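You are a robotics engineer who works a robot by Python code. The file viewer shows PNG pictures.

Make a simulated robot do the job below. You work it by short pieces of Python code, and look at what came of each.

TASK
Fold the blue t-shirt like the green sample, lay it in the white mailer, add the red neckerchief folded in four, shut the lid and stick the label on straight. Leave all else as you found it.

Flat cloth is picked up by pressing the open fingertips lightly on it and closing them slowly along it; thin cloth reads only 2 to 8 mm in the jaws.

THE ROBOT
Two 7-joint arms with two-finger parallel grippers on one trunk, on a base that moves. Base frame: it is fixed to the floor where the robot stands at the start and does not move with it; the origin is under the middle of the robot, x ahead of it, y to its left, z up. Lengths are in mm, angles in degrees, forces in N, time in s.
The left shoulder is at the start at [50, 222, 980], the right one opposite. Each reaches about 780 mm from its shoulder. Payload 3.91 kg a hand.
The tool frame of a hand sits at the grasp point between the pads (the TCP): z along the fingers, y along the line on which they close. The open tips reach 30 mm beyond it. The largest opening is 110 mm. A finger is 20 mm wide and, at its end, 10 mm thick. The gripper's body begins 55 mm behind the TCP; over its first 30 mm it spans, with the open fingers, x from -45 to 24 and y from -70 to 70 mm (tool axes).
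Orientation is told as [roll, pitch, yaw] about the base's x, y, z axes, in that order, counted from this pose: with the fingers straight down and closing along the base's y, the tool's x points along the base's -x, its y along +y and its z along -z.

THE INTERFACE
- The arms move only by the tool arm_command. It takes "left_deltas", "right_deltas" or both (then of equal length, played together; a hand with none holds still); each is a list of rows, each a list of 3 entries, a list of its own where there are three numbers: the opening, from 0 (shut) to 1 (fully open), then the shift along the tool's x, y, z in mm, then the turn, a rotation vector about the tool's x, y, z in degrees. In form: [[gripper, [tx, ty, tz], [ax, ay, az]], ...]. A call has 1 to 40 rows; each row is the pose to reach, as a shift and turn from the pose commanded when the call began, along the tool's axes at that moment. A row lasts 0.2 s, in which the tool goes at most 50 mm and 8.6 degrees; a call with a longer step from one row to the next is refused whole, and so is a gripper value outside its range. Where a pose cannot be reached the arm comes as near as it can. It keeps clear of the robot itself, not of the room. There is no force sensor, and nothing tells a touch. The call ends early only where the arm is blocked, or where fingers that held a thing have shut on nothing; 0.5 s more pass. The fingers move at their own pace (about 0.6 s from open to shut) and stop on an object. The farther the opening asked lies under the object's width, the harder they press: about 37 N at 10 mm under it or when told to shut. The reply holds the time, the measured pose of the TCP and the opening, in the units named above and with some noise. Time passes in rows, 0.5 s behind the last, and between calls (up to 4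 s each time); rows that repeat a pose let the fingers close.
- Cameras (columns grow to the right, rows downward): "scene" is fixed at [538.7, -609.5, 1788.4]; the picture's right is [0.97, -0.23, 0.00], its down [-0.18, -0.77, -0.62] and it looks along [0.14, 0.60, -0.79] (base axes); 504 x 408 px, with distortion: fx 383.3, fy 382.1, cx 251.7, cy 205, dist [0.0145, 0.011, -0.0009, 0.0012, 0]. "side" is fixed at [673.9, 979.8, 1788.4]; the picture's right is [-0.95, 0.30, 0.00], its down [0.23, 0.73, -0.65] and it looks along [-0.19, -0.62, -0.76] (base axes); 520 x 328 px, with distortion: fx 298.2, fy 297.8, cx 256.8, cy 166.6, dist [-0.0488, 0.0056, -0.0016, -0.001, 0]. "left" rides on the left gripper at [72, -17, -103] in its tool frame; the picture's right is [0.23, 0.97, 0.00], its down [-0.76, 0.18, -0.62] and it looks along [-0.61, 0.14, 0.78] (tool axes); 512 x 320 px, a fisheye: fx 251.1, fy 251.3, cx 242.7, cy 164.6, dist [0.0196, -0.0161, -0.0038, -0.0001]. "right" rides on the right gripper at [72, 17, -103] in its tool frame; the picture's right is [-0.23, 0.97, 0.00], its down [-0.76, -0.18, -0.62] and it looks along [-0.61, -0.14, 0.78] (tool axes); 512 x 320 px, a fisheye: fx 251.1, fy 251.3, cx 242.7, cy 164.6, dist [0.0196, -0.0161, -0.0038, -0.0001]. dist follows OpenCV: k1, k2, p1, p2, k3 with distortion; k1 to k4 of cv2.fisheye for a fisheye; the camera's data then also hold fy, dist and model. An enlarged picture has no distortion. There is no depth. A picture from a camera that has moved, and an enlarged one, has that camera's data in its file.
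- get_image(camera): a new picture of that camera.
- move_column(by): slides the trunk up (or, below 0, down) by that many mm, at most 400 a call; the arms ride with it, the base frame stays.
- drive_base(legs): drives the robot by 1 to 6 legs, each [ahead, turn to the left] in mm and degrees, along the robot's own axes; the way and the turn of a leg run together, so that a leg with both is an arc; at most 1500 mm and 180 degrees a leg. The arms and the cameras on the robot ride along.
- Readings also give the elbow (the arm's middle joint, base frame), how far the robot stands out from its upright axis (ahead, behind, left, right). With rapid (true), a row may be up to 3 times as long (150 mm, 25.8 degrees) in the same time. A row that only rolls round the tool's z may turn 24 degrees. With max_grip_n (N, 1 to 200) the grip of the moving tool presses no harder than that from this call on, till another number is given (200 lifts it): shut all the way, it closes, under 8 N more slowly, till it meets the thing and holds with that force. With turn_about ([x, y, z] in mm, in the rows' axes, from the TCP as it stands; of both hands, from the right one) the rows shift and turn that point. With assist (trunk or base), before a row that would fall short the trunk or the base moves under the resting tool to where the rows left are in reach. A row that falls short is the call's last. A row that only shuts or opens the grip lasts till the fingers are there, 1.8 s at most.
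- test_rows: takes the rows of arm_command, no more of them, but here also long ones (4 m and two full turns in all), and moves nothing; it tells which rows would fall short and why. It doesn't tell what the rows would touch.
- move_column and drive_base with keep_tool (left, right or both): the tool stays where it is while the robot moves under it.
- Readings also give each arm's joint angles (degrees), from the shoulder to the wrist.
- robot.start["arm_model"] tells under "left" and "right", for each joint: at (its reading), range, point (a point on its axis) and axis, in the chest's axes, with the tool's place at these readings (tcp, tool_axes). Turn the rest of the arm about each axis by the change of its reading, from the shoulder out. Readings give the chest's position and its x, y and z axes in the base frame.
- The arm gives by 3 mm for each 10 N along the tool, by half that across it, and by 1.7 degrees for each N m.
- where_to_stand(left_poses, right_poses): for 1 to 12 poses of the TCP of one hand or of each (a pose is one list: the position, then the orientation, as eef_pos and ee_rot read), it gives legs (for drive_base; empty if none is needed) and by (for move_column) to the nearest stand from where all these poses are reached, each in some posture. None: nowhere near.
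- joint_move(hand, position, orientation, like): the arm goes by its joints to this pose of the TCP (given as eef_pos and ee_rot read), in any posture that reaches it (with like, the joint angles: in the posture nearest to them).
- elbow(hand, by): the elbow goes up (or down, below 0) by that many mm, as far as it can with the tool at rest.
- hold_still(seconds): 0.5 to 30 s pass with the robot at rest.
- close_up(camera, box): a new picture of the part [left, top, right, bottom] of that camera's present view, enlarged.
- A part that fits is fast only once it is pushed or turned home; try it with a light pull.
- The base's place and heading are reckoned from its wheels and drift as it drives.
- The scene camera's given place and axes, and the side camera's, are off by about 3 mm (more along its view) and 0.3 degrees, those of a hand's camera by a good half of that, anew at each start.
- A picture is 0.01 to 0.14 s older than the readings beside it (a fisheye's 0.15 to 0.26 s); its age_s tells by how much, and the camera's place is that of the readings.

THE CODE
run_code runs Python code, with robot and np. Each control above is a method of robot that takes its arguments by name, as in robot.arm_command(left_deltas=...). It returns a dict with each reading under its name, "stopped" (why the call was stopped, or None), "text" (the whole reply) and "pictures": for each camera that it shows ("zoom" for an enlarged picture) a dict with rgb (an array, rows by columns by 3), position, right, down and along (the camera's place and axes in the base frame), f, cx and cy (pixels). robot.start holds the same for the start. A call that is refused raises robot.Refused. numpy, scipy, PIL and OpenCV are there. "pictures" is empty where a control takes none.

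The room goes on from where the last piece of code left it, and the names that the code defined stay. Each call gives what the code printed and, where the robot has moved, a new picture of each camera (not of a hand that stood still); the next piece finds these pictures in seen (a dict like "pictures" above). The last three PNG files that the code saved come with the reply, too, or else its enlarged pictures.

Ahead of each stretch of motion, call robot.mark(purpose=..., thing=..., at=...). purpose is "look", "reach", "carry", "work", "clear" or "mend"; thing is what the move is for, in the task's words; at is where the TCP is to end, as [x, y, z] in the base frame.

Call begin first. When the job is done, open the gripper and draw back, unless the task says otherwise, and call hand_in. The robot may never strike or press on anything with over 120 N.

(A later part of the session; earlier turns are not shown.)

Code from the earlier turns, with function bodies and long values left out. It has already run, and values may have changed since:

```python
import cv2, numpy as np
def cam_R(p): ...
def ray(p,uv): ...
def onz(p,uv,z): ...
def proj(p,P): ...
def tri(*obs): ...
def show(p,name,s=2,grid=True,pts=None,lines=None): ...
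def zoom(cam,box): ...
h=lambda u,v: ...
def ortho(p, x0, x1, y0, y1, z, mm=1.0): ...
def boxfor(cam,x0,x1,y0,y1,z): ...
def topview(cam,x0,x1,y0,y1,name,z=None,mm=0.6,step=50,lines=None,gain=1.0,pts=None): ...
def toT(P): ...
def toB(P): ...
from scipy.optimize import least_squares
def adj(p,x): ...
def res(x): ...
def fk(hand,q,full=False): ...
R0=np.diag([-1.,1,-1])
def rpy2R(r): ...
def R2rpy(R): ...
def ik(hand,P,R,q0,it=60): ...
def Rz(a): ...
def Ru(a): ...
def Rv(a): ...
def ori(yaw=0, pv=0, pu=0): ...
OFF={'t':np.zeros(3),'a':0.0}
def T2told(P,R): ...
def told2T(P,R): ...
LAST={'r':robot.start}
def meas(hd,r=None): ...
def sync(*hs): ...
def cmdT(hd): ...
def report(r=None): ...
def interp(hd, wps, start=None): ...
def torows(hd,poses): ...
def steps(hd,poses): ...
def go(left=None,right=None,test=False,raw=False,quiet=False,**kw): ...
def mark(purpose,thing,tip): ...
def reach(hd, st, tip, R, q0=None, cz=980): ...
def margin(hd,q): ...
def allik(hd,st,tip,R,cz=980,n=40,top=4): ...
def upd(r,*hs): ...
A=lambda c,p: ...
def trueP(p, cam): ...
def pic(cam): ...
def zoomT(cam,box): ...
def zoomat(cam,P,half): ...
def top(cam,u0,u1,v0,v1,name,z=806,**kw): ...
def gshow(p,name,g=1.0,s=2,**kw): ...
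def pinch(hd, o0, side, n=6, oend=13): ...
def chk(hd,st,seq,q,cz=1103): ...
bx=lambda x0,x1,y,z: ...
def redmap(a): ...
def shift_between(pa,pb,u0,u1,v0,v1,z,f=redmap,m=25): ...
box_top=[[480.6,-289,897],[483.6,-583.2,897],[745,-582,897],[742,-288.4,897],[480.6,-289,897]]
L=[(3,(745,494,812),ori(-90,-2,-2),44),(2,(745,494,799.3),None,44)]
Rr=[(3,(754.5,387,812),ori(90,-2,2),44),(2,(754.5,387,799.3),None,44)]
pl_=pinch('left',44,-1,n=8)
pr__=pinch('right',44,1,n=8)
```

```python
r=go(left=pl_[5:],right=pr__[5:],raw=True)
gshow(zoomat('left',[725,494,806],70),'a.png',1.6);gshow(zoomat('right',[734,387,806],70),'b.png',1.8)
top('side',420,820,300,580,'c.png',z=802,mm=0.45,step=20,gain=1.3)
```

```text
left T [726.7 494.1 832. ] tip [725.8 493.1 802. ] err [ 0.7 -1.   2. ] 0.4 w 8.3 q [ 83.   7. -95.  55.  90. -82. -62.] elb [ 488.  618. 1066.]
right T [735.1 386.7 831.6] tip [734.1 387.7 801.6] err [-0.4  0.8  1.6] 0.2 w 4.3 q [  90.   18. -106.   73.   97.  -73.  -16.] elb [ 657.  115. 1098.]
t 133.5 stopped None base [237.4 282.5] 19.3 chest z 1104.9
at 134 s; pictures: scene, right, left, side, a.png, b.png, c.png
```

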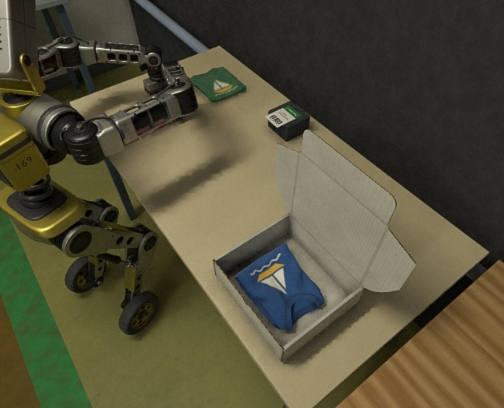

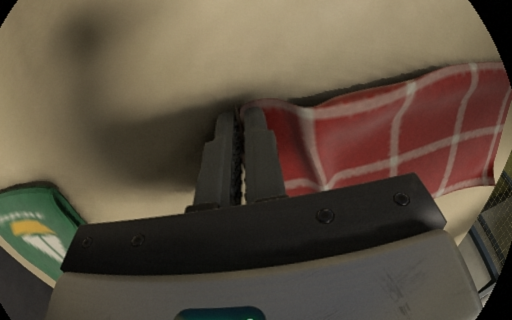

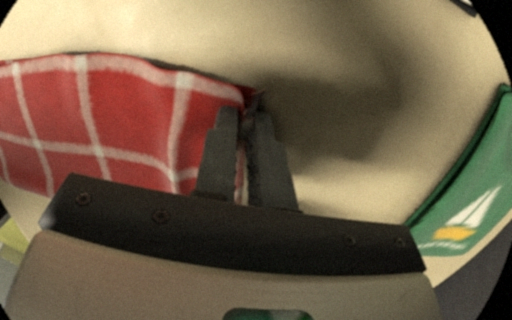

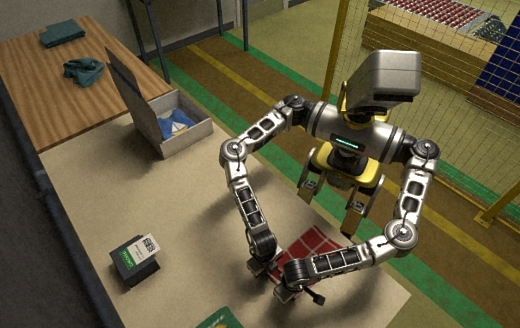

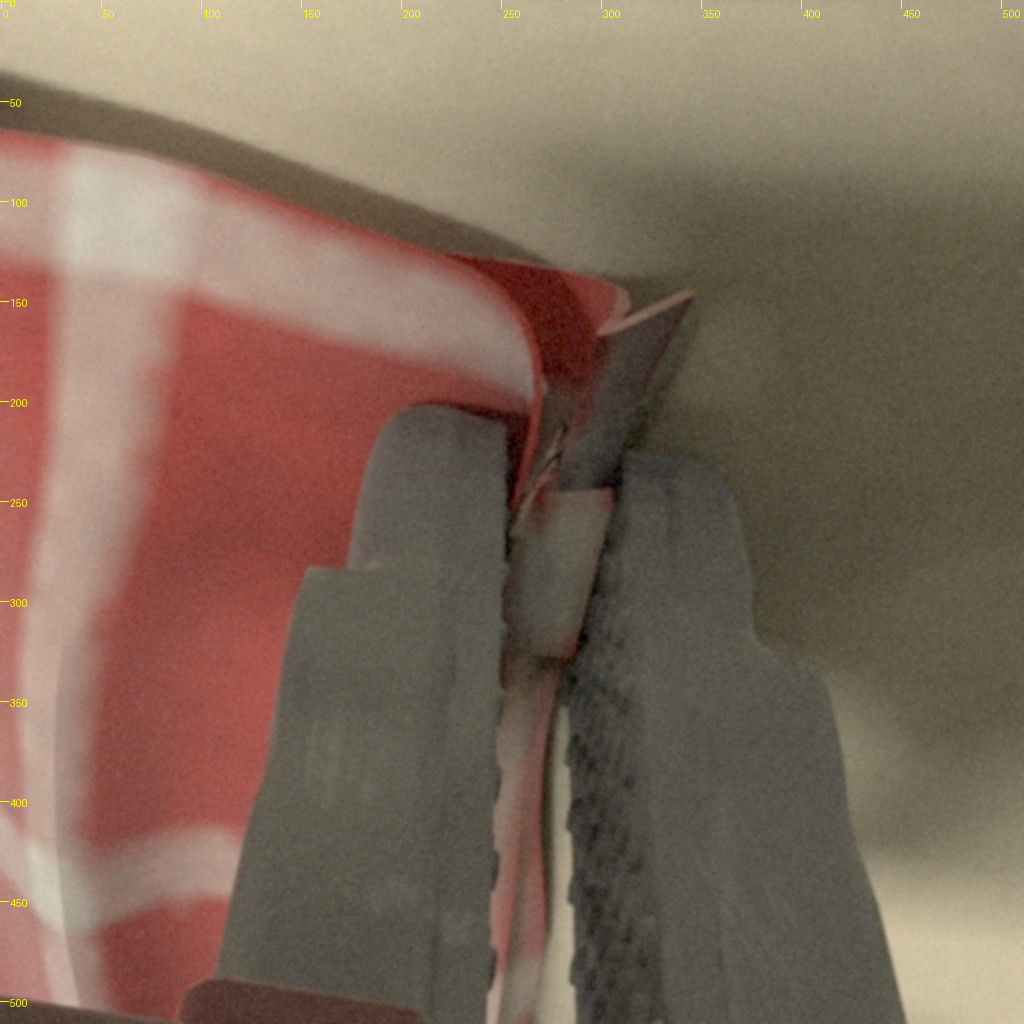

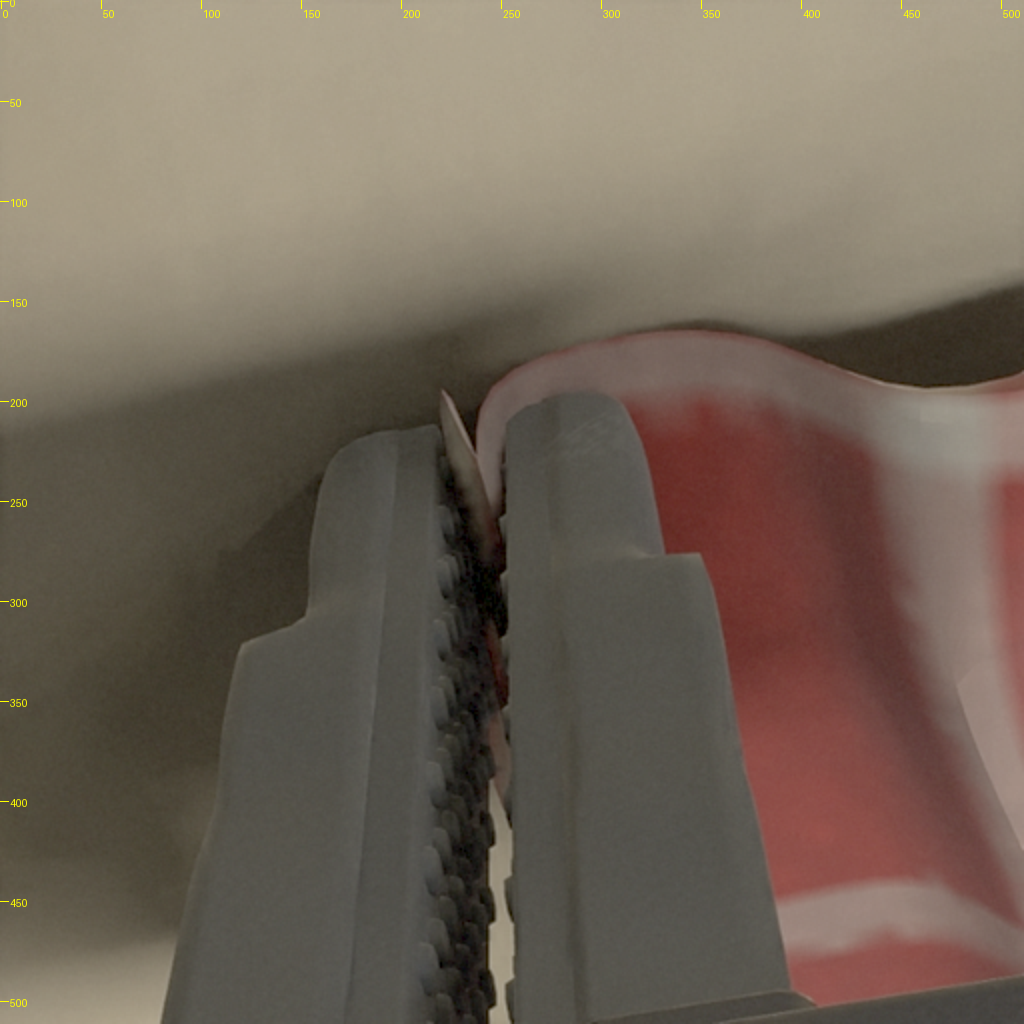

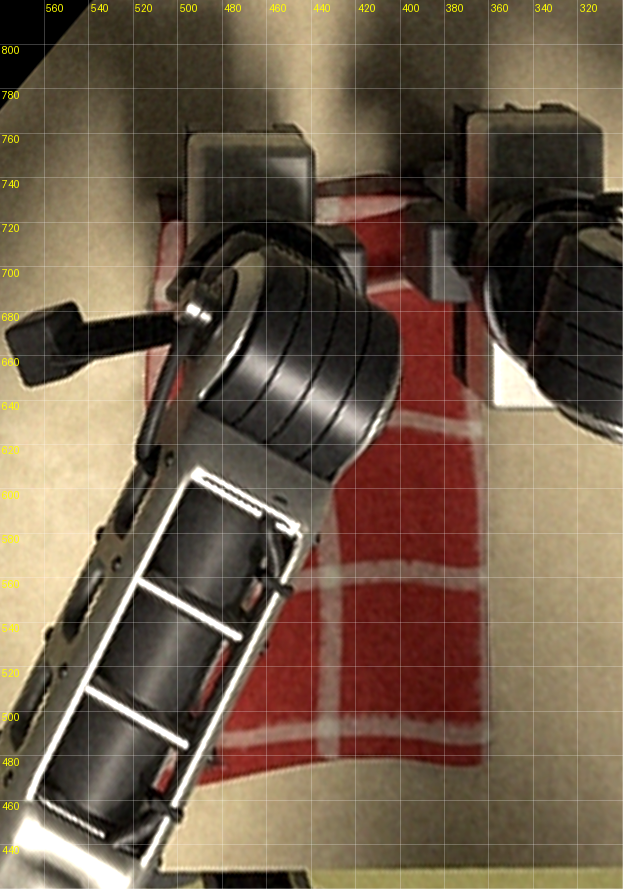

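```python
mark('work','red neckerchief',(502,488,815))
L=[(2,(718,493,832),ori(-90,-1,-5),0),(2,(676,492,886),ori(-90,0,-7),0),(2,(615,490,905),ori(-90,2,-7),0),(3,(545,489,877),ori(-90,5,-7),0),(4,(501,488,815),ori(-90,8,-7),0)]
Rr=[(2,(727,386,832),ori(90,-1,5),0),(2,(685,385,886),ori(90,0,7),0),(2,(624,383,905),ori(90,2,7),0),(3,(554,382,877),ori(90,5,7),0),(4,(510,381,815),ori(90,8,7),0)]
go(left=L,right=Rr,test=True)
r=go(left=L,right=Rr)
top('side',420,680,320,560,'a.png',z=803,mm=0.35,step=20,gain=1.3);top('right',420,680,320,520,'b.png',z=803,mm=0.3,step=20,gain=1.6);top('left',420,680,360,560,'c.png',z=803,mm=0.3,step=20,gain=1.3)
```

```text
{'left': (np.float64(36.4), np.float64(1.6)), 'right': (np.float64(36.3), np.float64(1.6))} 13
every row is in reach
left T [496.7 490.8 844.2] tip [500.9 487.1 814.7] err [-0.1 -0.8 -0.3] 0.1 w 6.9 q [ 81.  46. -97. 131.  72. -74. -22.] elb [ 355.  769. 1067.]
right T [505.  377.6 844.5] tip [509.3 381.2 815. ] err [-0.8  0.2  0. ] 0.2 w 4.2 q [  97.   13. -112.  125.   72.  -70.   46.] elb [ 653.  138. 1133.]
t 136.6 stopped None base [237.4 282.5] 19.3 chest z 1104.8
at 137 s; pictures: scene, right, left, side, a.png, b.png, c.png
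```

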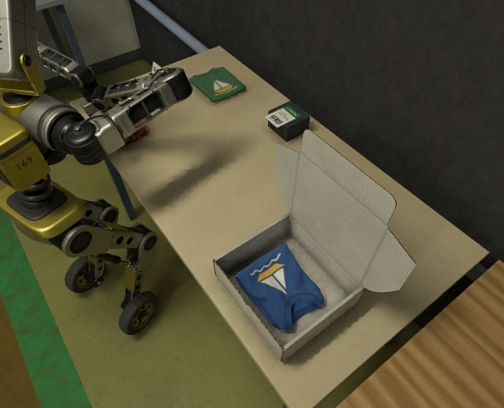

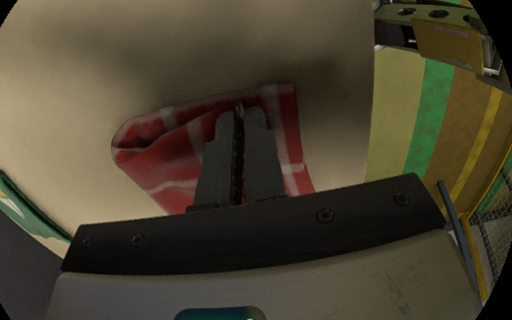

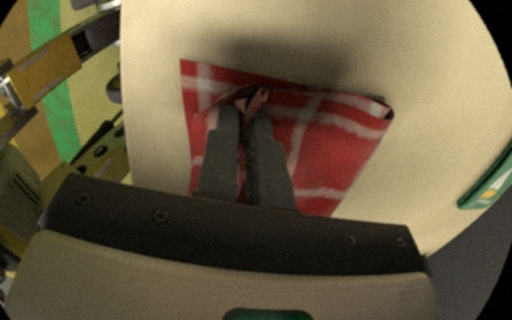

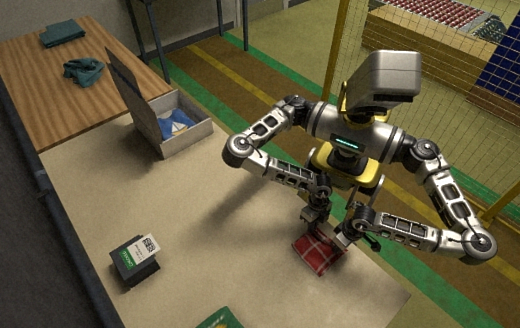

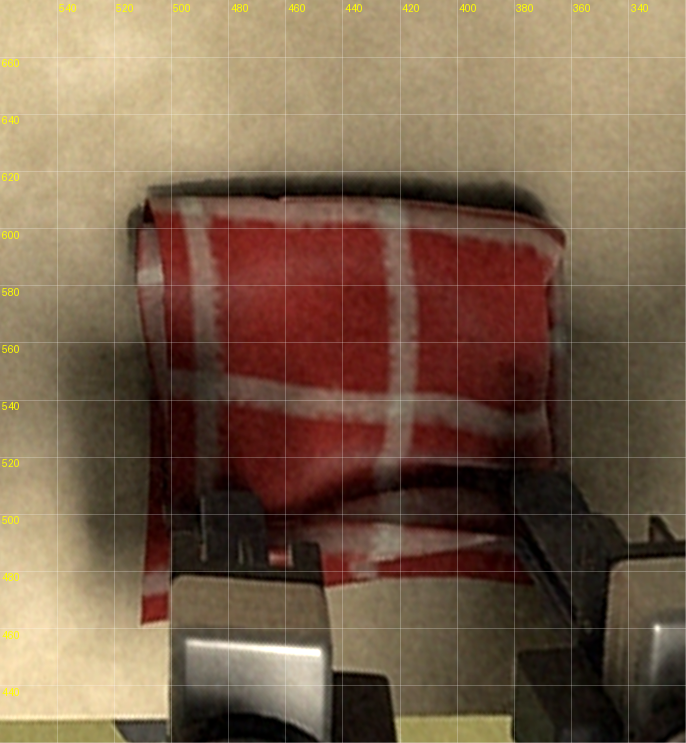

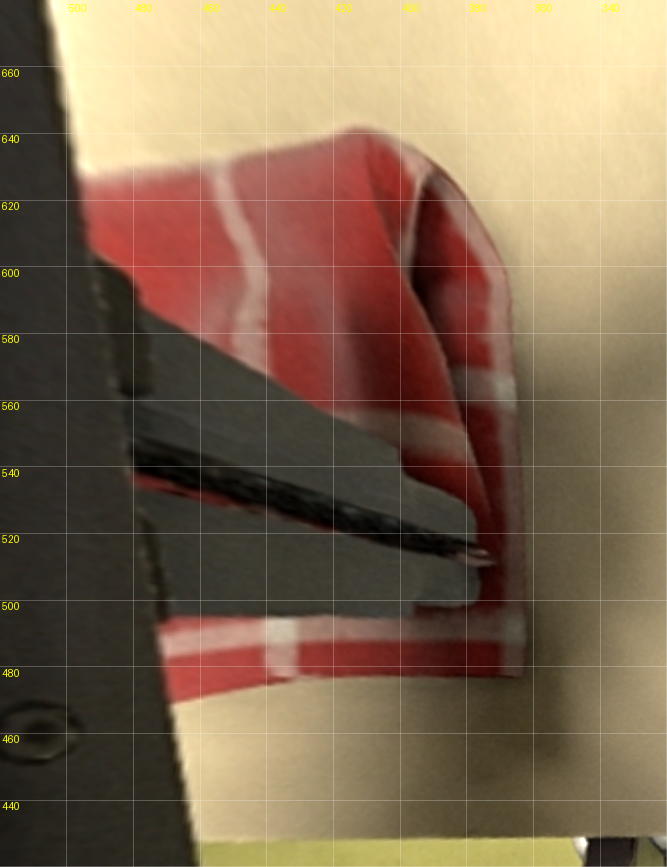

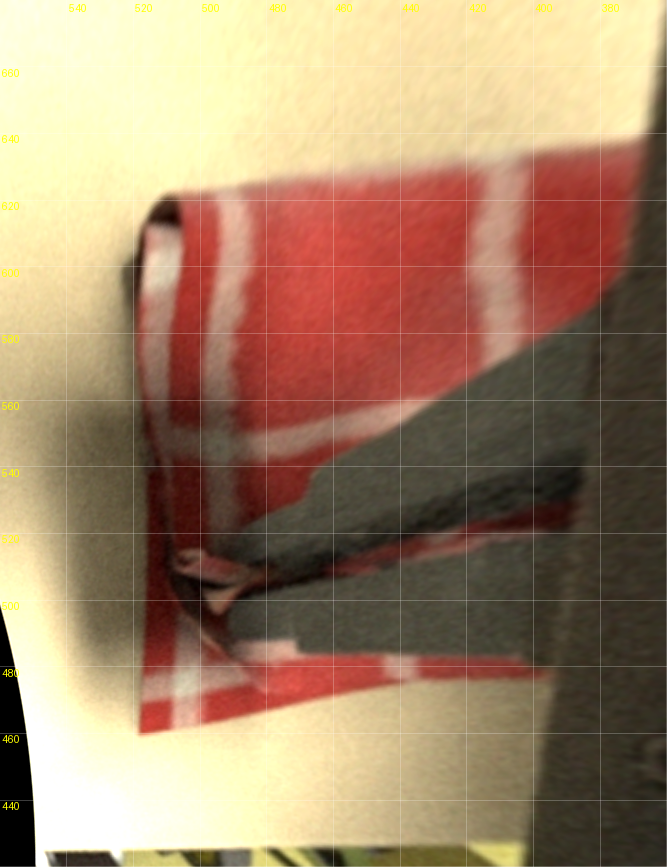

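```python
mark('clear','red neckerchief',(450,435,860))
L=[(2,(495,488,815),ori(-90,0,-7),38),(4,(442,488,813),ori(-90,-14,-7),42),(4,(455,540,880),ori(-85,-8,-5),42)]
Rr=[(2,(504,381,815),ori(90,0,7),38),(4,(450,381,813),ori(90,-14,7),42),(4,(500,400,880),ori(90,-8,2),50)]
go(left=L,right=Rr,test=True)
r=go(left=L,right=Rr)
top('side',420,680,320,560,'a.png',z=805,mm=0.3,step=20,gain=1.3);gshow(zoomat('right',[550,430,810],110),'b.png',1.6);gshow(zoomat('left',[540,470,810],90),'c.png',1.4)
```

```text
{'left': (np.float64(31.9), np.float64(4.0)), 'right': (np.float64(33.7), np.float64(4.0))} 10
every row is in reach
left T [459.2 543.  909.9] tip [455.  540.3 880.3] err [-0.   0.4  0.3] 0.3 w 41.0 q [ 90.  54. -92. 129.  99. -89. -30.] elb [ 322.  786. 1104.]
right T [503.6 399.3 910.4] tip [499.4 400.4 880.7] err [-0.6  0.3  0.7] 0.2 w 51.2 q [ 100.   15. -101.  114.  102.  -73.   26.] elb [ 651.  129. 1152.]
t 139.6 stopped None base [237.4 282.5] 19.3 chest z 1104.3
at 140 s; pictures: scene, right, left, side, a.png, b.png, c.png
```

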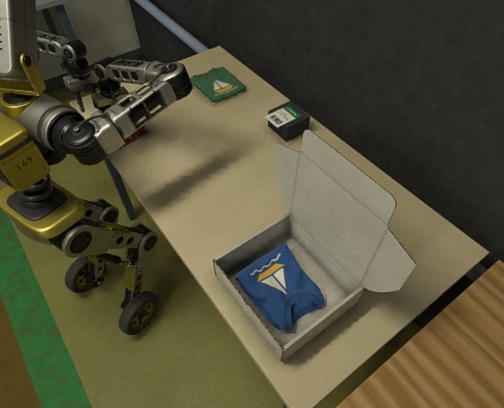

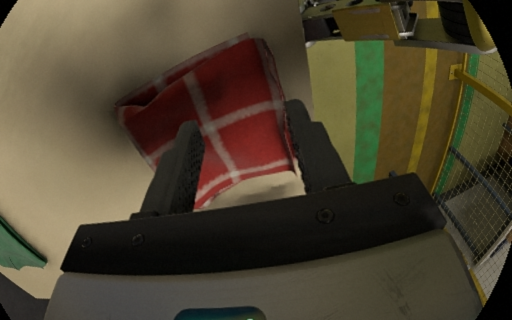

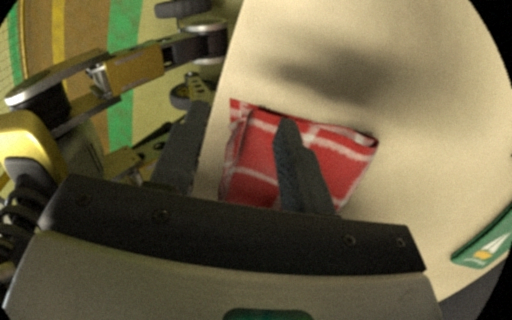

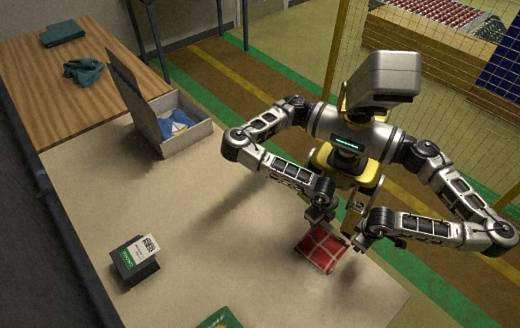

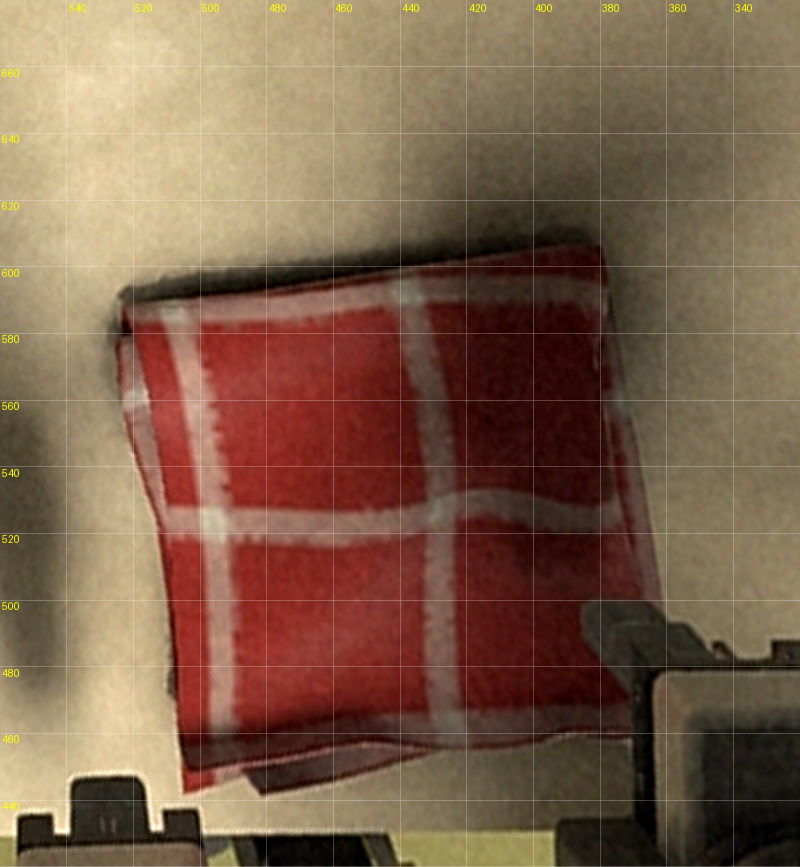

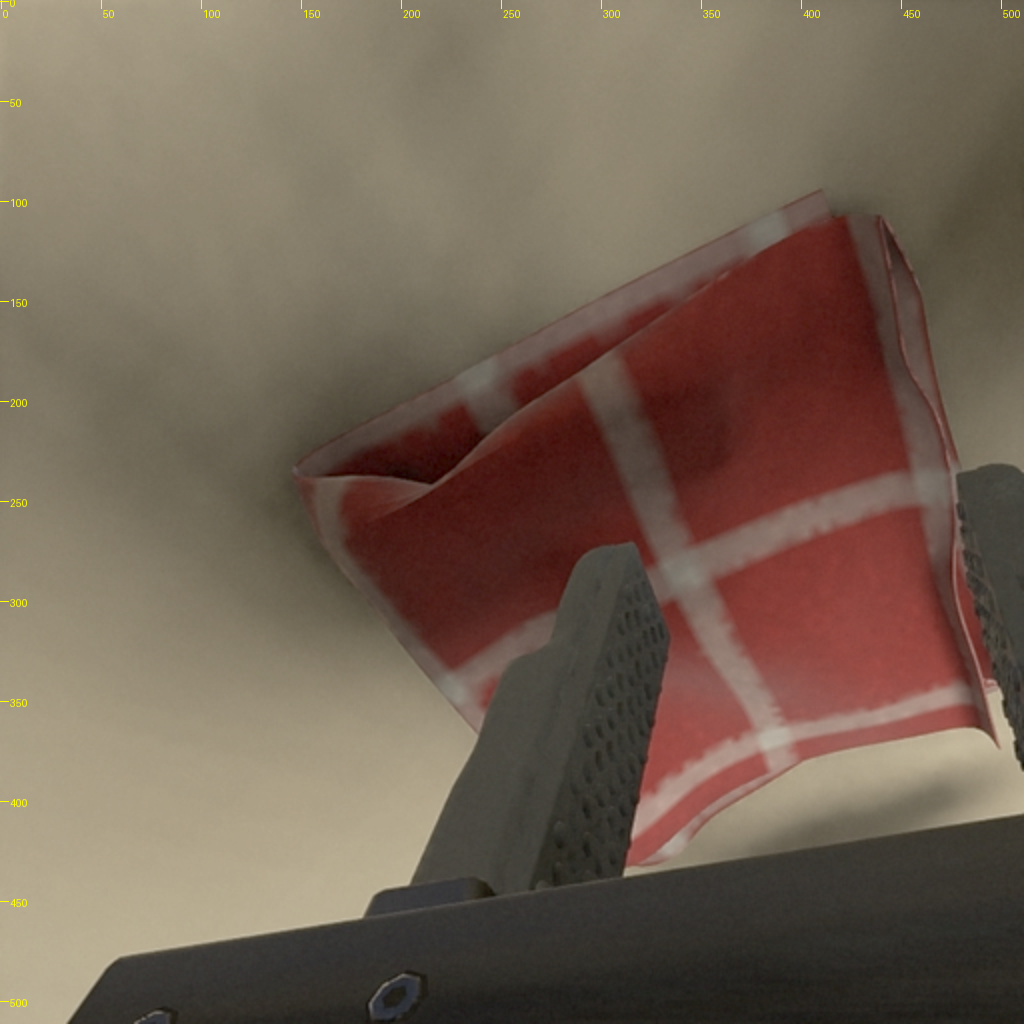

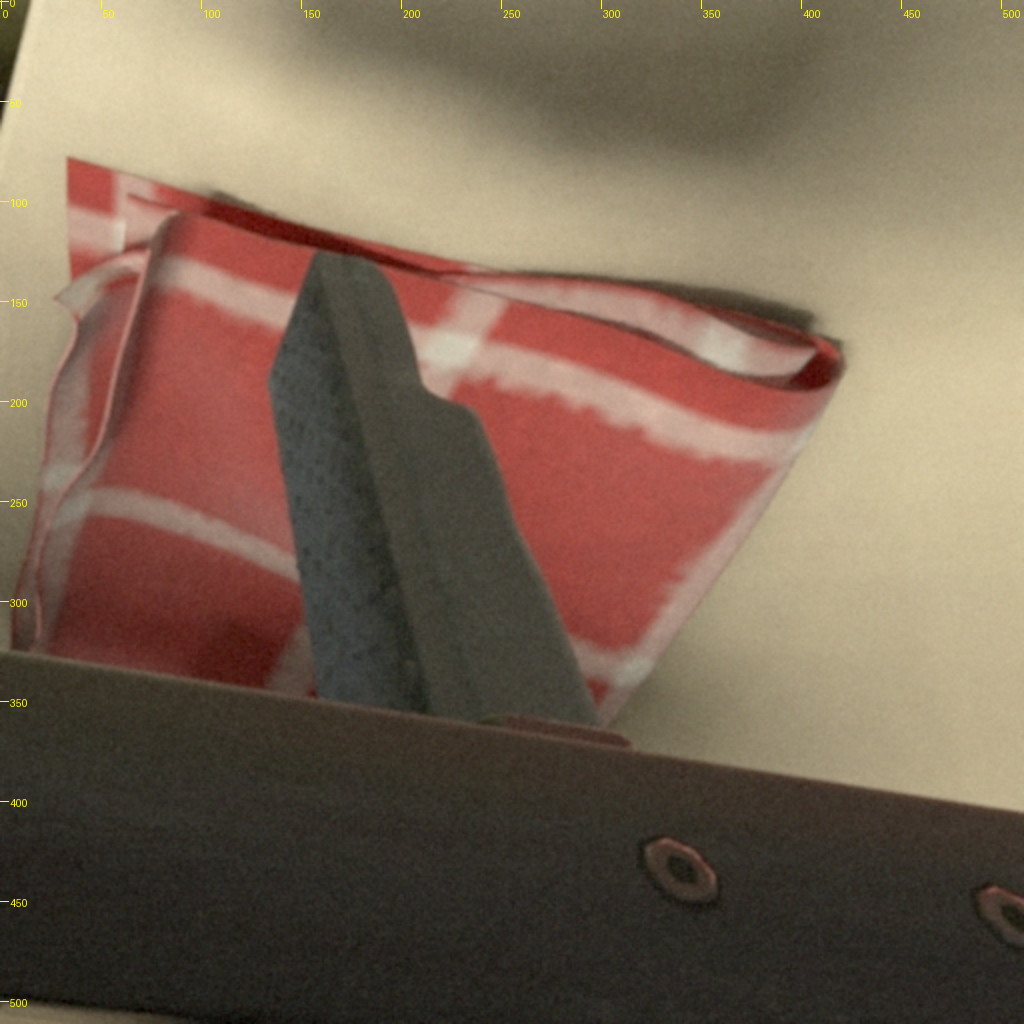

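```python
mark('reach','red neckerchief',(585,450,801))
L=[(10,(440,590,960),ori(-50,0,0),42)]
Rr=[(5,(580,445,850),ori(96,-3,0),46),(3,(585,450,812),ori(96,-3,0),46),(2,(585,450,800.5),None,46)]
go(left=L,right=Rr,test=True)
r=go(left=L,right=Rr)
gshow(zoomat('right',[585,450,806],80),'a.png',1.6)
mark('work','red neckerchief',(564,448,801))
r=go(right=pinch('right',46,1,n=7),raw=True)
gshow(zoomat('right',[564,448,808],80),'b.png',1.6);gshow(zoomat('side',[540,445,808],25),'c.png',1.4)
```

```text
{'left': (np.float64(9.6), np.float64(3.7)), 'right': (np.float64(26.9), np.float64(1.6))} 10
every row is in reach
left T [439.6 589.8 990.1] tip [439.7 589.8 960.1] err [-0.4 -0.2  0.1] 0.2 w 41.0 q [103.  65. -86. 134. 105. -97.   1.] elb [ 262.  800. 1138.]
right T [586.6 450.4 831.9] tip [585.  450.4 801.9] err [-0.   0.4  1.4] 0.2 w 45.1 q [  91.    6. -107.   89.   95.  -72.    5.] elb [ 645.  174. 1106.]
t 142.1 stopped None base [237.4 282.5] 19.3 chest z 1104.7
left T [439.6 589.5 990.1] tip [439.6 589.5 960.1] err [-0.4 -0.5  0.1] 0.2 w 41.0 q [103.  65. -86. 134. 105. -97.   1.] elb [ 262.  800. 1138.]
right T [566.1 447.8 834.6] tip [564.6 447.8 804.6] err [ 0.4 -0.   3. ] 0.2 w 5.1 q [  92.    6. -107.   93.   94.  -72.   10.] elb [ 645.  174. 1108.]
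t 143.9 stopped None base [237.4 282.5] 19.3 chest z 1104.7
at 144 s; pictures: scene, right, left, side, a.png, b.png, c.png
```

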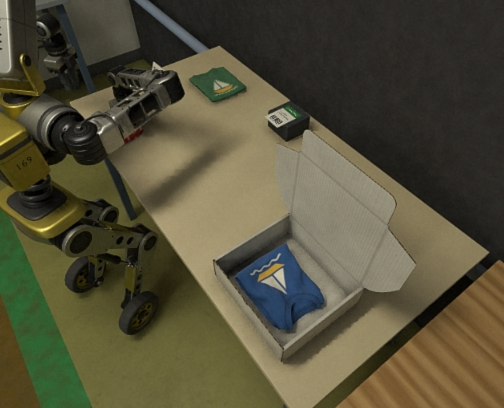

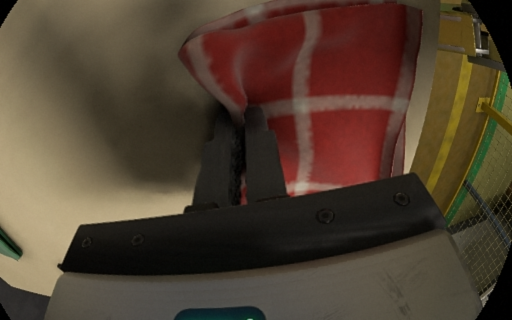

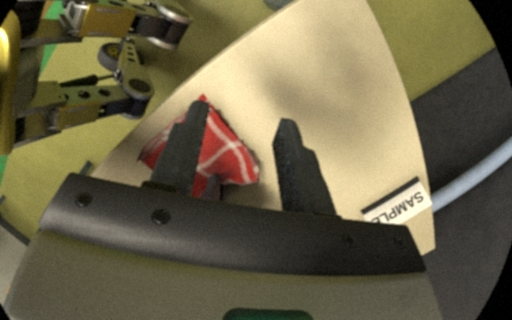

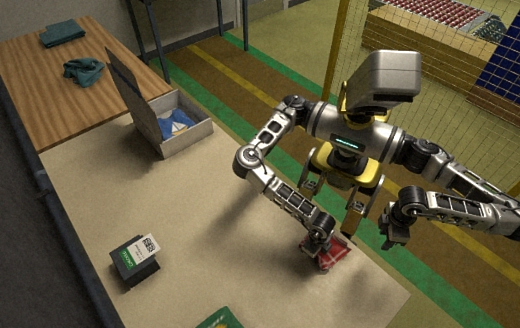

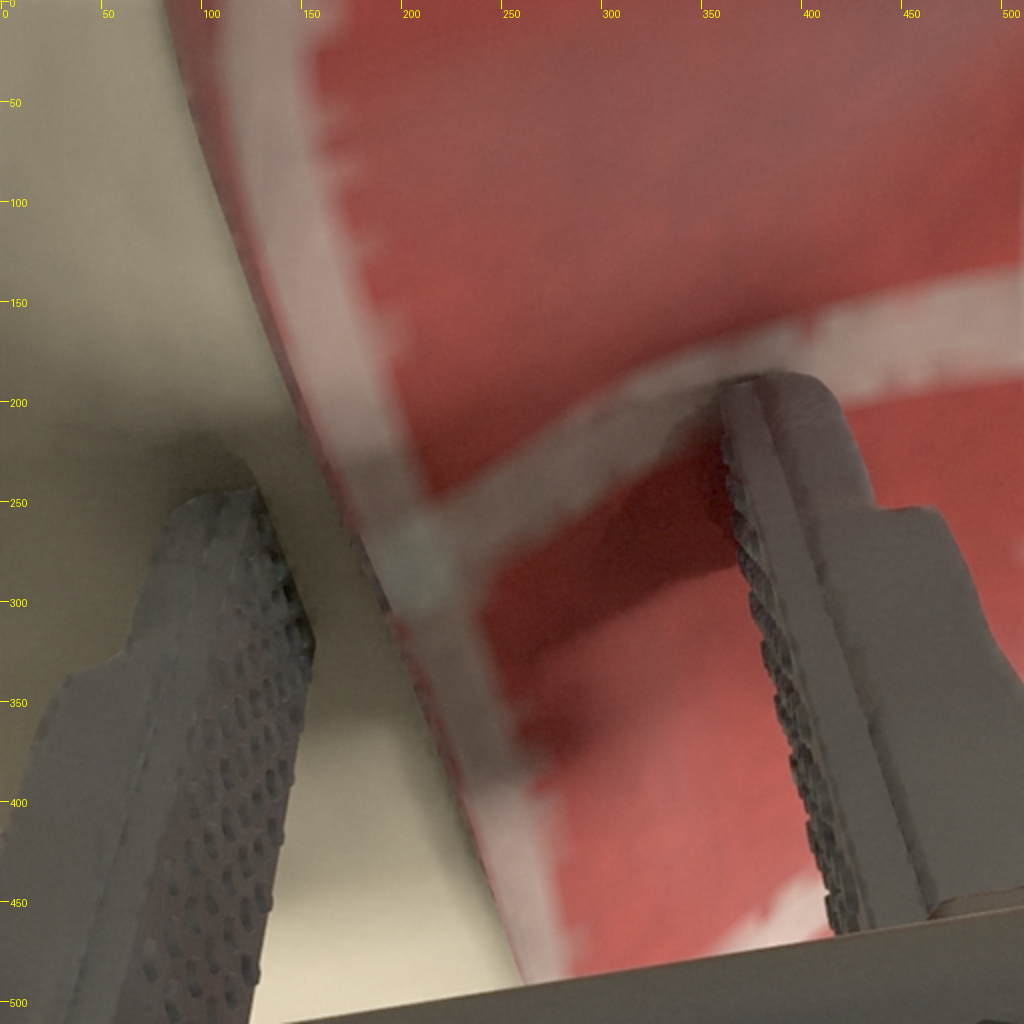

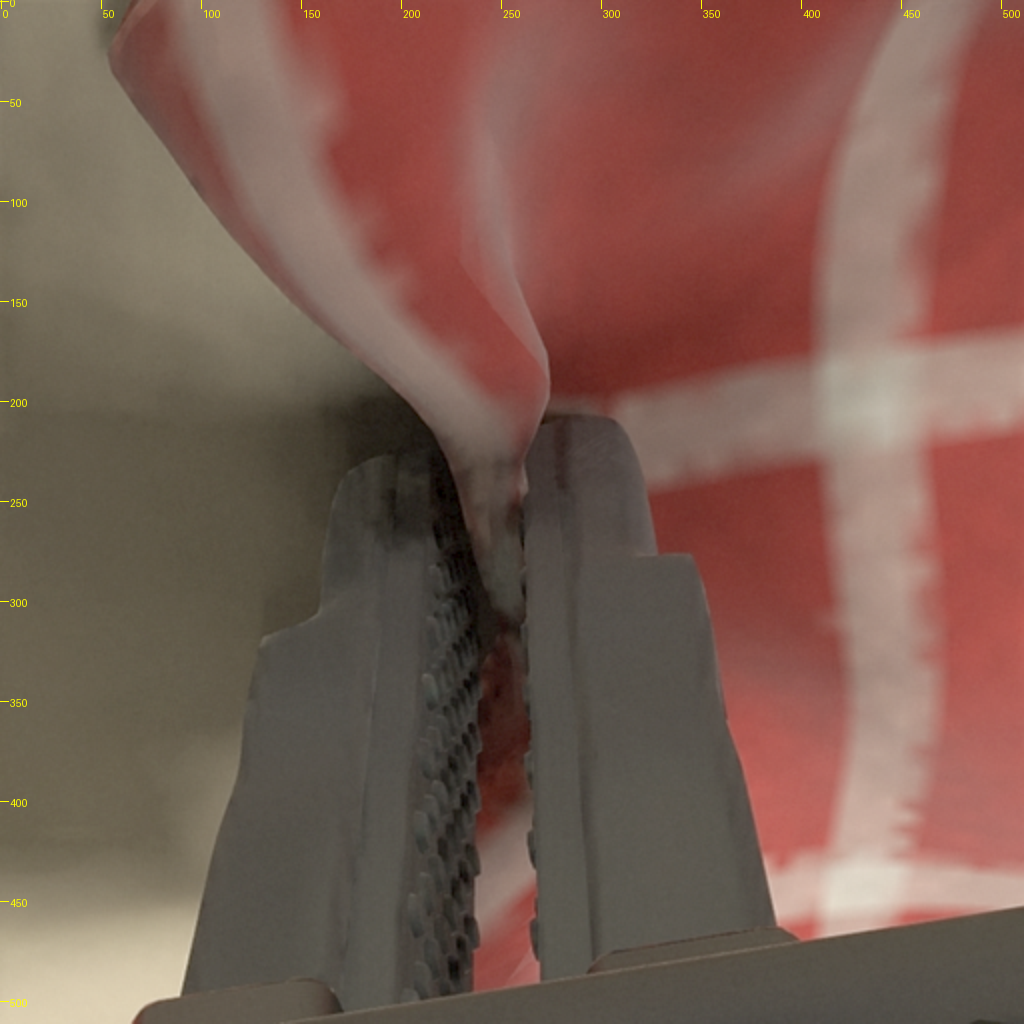

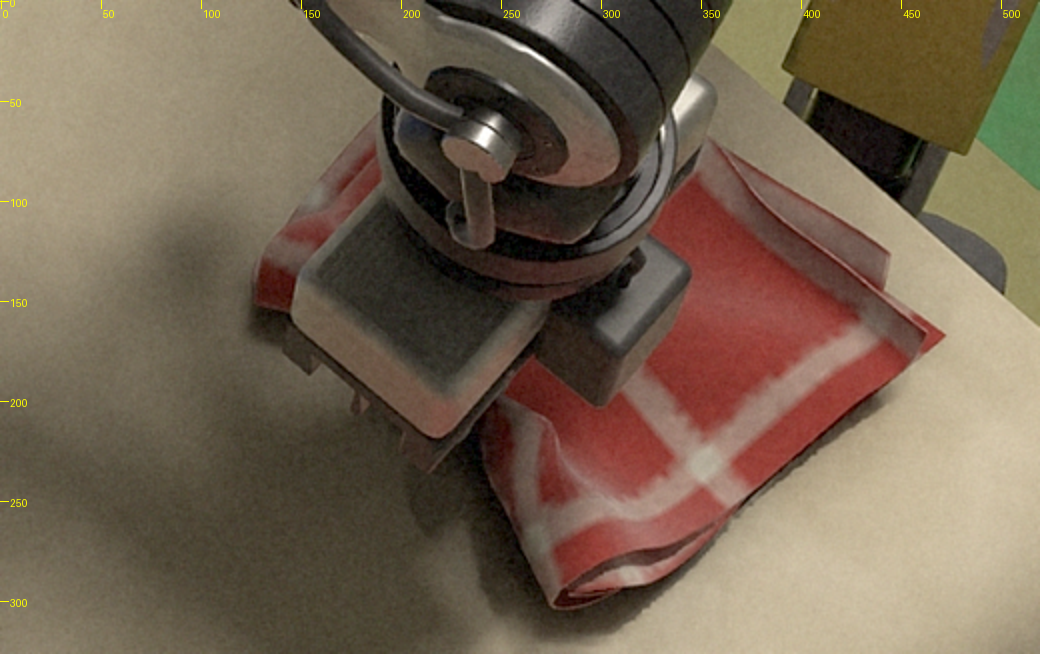

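```python
mark('carry','red neckerchief',(623,259,1045))
Rr=[(2,(562,448,828),ori(96,-2,0),0),(4,(548,440,925),ori(85,0,0),0),(9,(620,262,1045),ori(20,0,0),0)]
go(right=Rr,test=True)
r=go(right=Rr)
def base_true():
    b=LAST['r']['robot x, y, heading'];P,_=told2T([b[0],b[1],0],R0);return np.array([P[0],P[1],b[2]-22.7-OFF['a']])
def simlegs(st,legs):
    u,v,a=st;out=[]
    for d,t in legs:
        for i in range(20):
            am=np.radians(a+t/40);u+=d/20*np.cos(am);v+=d/20*np.sin(am);a+=t/20;out.append((u,v,a))
    return np.array(out)
st=base_true();print(st)
f=lambda x:[[-110,-45],[0,x[0]],[x[1],0],[181,-(st[2]-45+x[0])]]
s=least_squares(lambda x:simlegs(st,f(x))[-1,:2]-[240,-280],[-65,452]);LEGS=np.round(f(s.x),1).tolist();print(LEGS)
tr=simlegs(st,LEGS);print(tr[19::20])
gshow(zoomat('side',[620,262,990],32),'a.png',1.4);gshow(zoomat('scene',[620,262,990],40),'b.png',1.4)
```

```text
{'right': (np.float64(35.3), np.float64(7.2))} 15
every row is in reach
left T [439.7 590.1 989.7] tip [439.7 590.1 959.7] err [-0.3  0.1 -0.3] 0.2 w 41.0 q [103.  65. -86. 134. 105. -97.   1.] elb [ 262.  800. 1138.]
right T [ 619.9  262.5 1074.9] tip [ 619.9  262.4 1044.9] err [-0.1  0.5 -0.1] 0.4 w 2.9 q [123.  43. -97. 112. 118. -96.  70.] elb [ 606.  -25. 1230.]
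t 147.5 stopped None base [237.4 282.5] 19.3 chest z 1104.6
[226.5 280.8  20. ]
[[-110.0, -45.0], [0.0, -64.4], [450.6, 0.0], [181.0, 89.4]]
[[ 119.4  285.4  -25. ]
 [ 119.4  285.4  -89.4]
 [ 124.1 -165.1  -89.4]
 [ 240.1 -280.     0. ]]
at 148 s; pictures: scene, right, side, a.png, b.png
```

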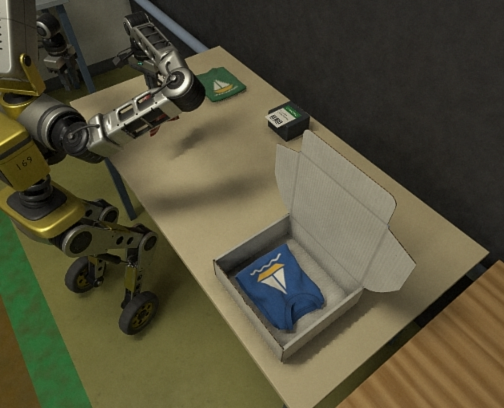

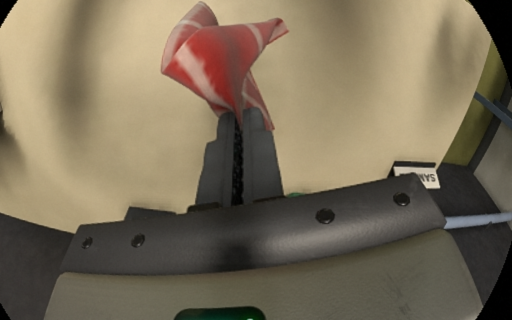

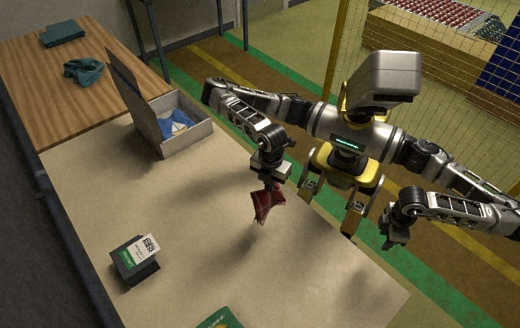

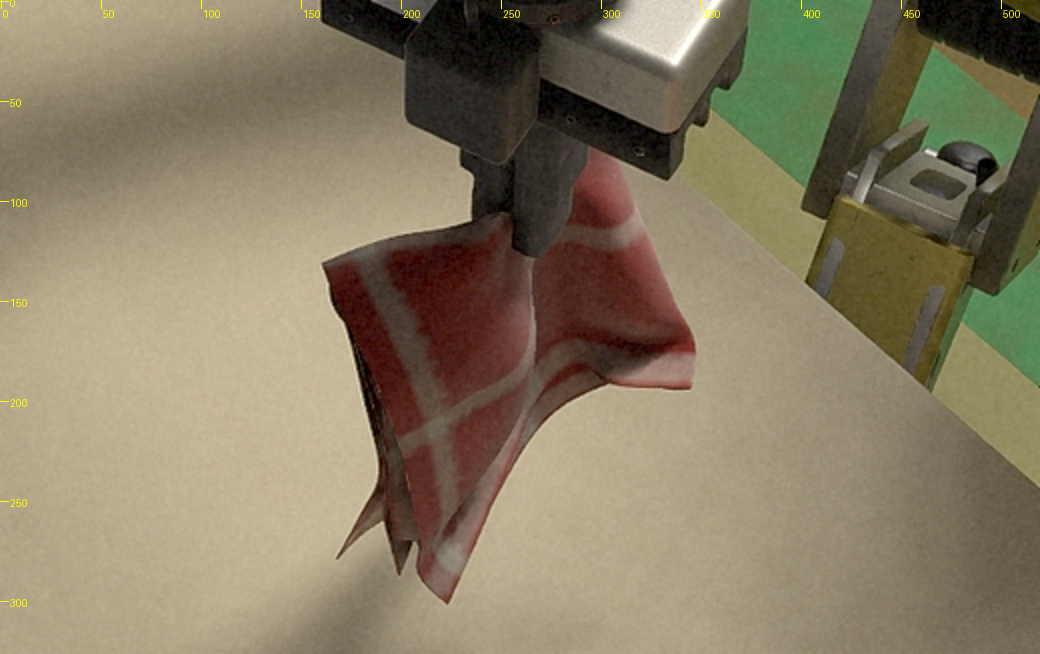

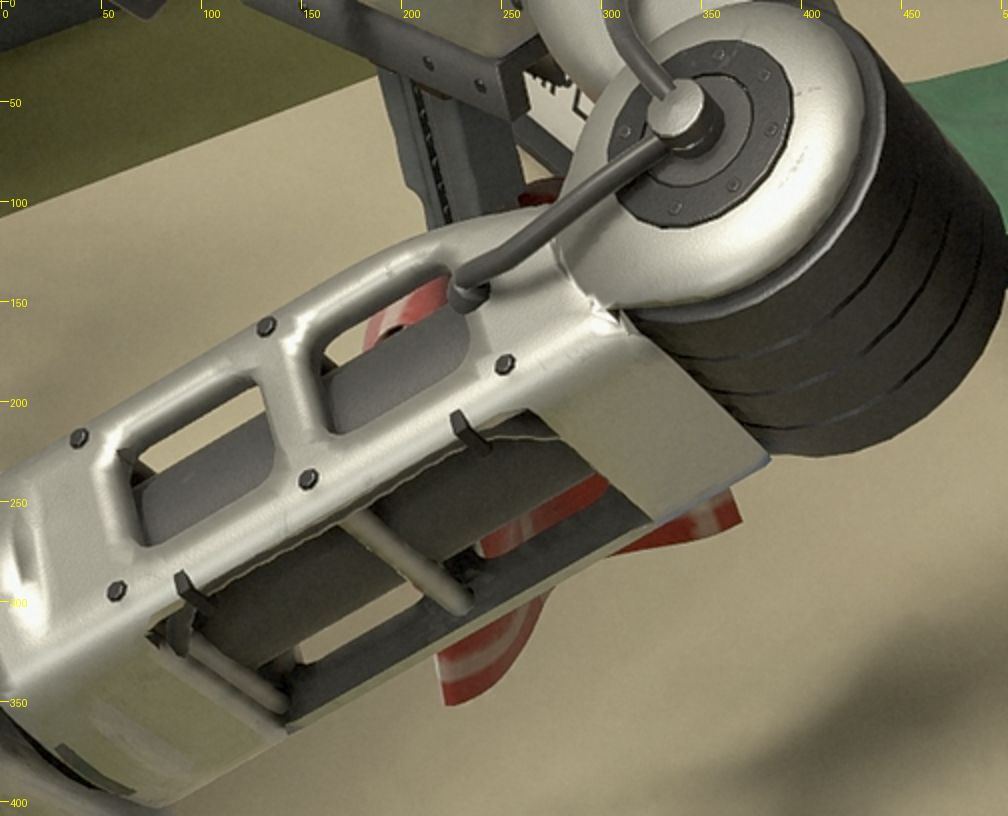

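```python
mark('carry','red neckerchief',(603,-432,1045))
upd(robot.drive_base(legs=LEGS));report()
pR=pic('right');pL=pic('left');show(pR,'a.png',lines=[box_top])
gshow(zoomat('side',[605,-436,950],35),'b.png',1.4);gshow(zoomat('scene',[605,-436,920],85),'c.png',1.4)
```

```text
left T [557.7 -59.1 989.5] tip [557.7 -59.1 959.5] err [0. 0. 0.] 0.0 w 41.0 q [103.  65. -86. 134. 105. -98.   1.] elb [ 454.  202. 1137.]
right T [ 616.8 -428.7 1075. ] tip [ 616.8 -428.7 1045. ] err [0. 0. 0.] 0.0 w 2.9 q [124.  43. -98. 113. 119. -95.  68.] elb [ 498. -692. 1232.]
t 159.4 stopped None base [ 258.9 -277.1] -0.7 chest z 1104.4
at 160 s; pictures: scene, right, left, side, a.png, b.png, c.png
```

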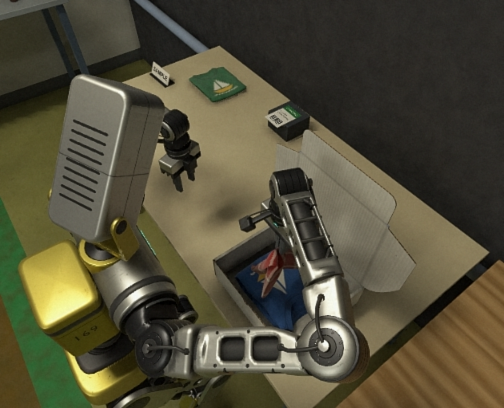

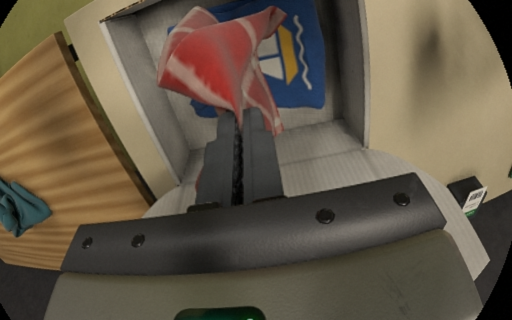

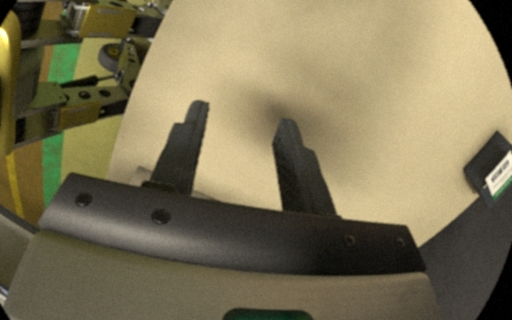

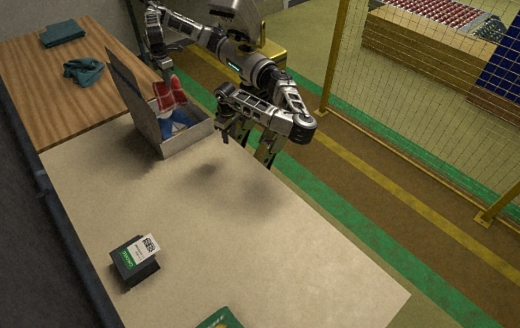

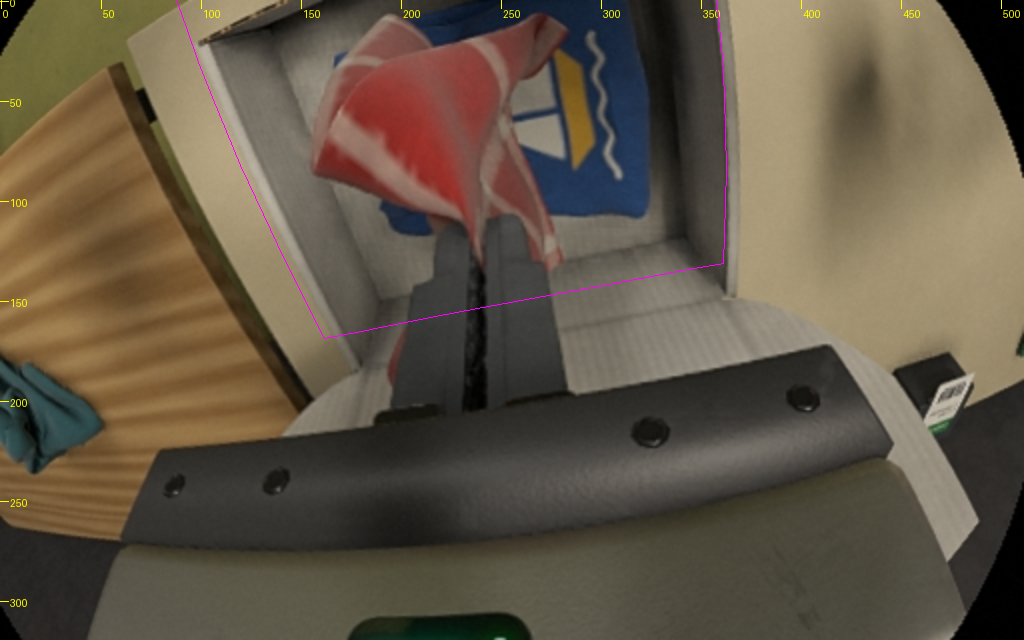

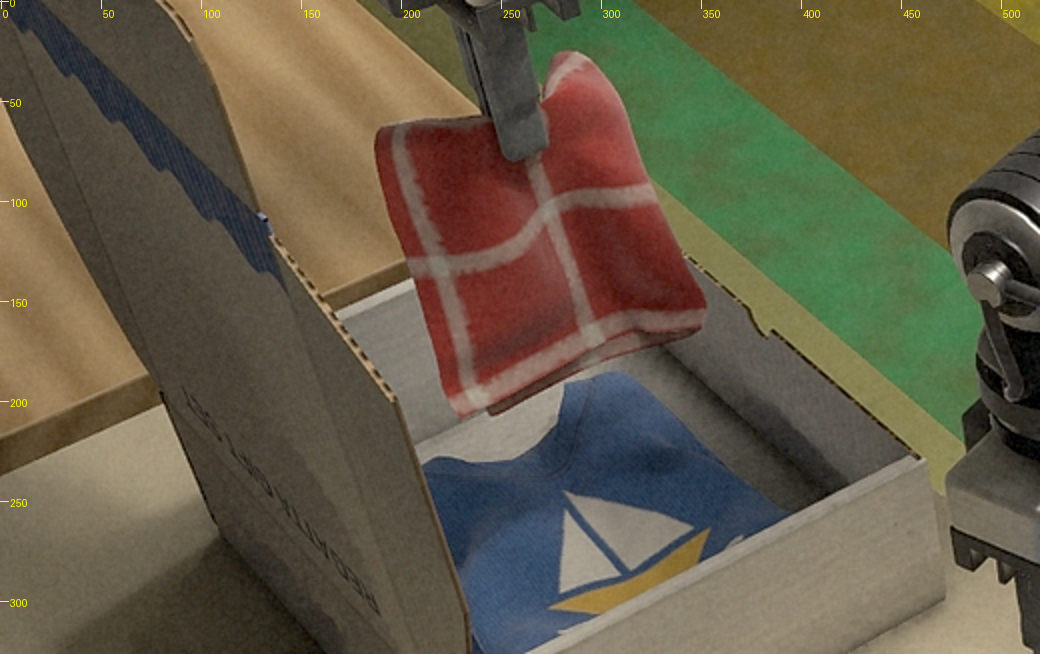

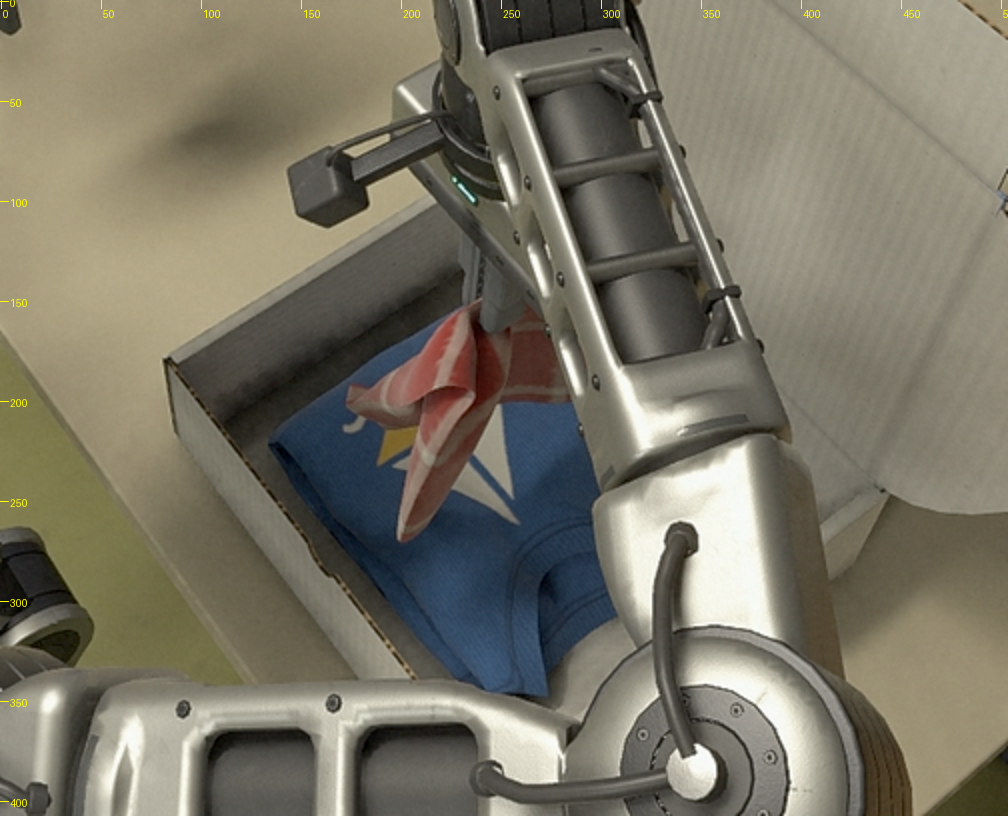

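```python
za=zoomT('right',[150,115,400,215]);zb=zoomT('right',[70,0,150,60]);zc=zoomT('left',[440,115,512,225])
gshow(za,'a.png',1.3);gshow(zb,'b.png',1.3);gshow(zc,'c.png',1.0)
```

```text
at 160 s; pictures: a.png, b.png, c.png
```

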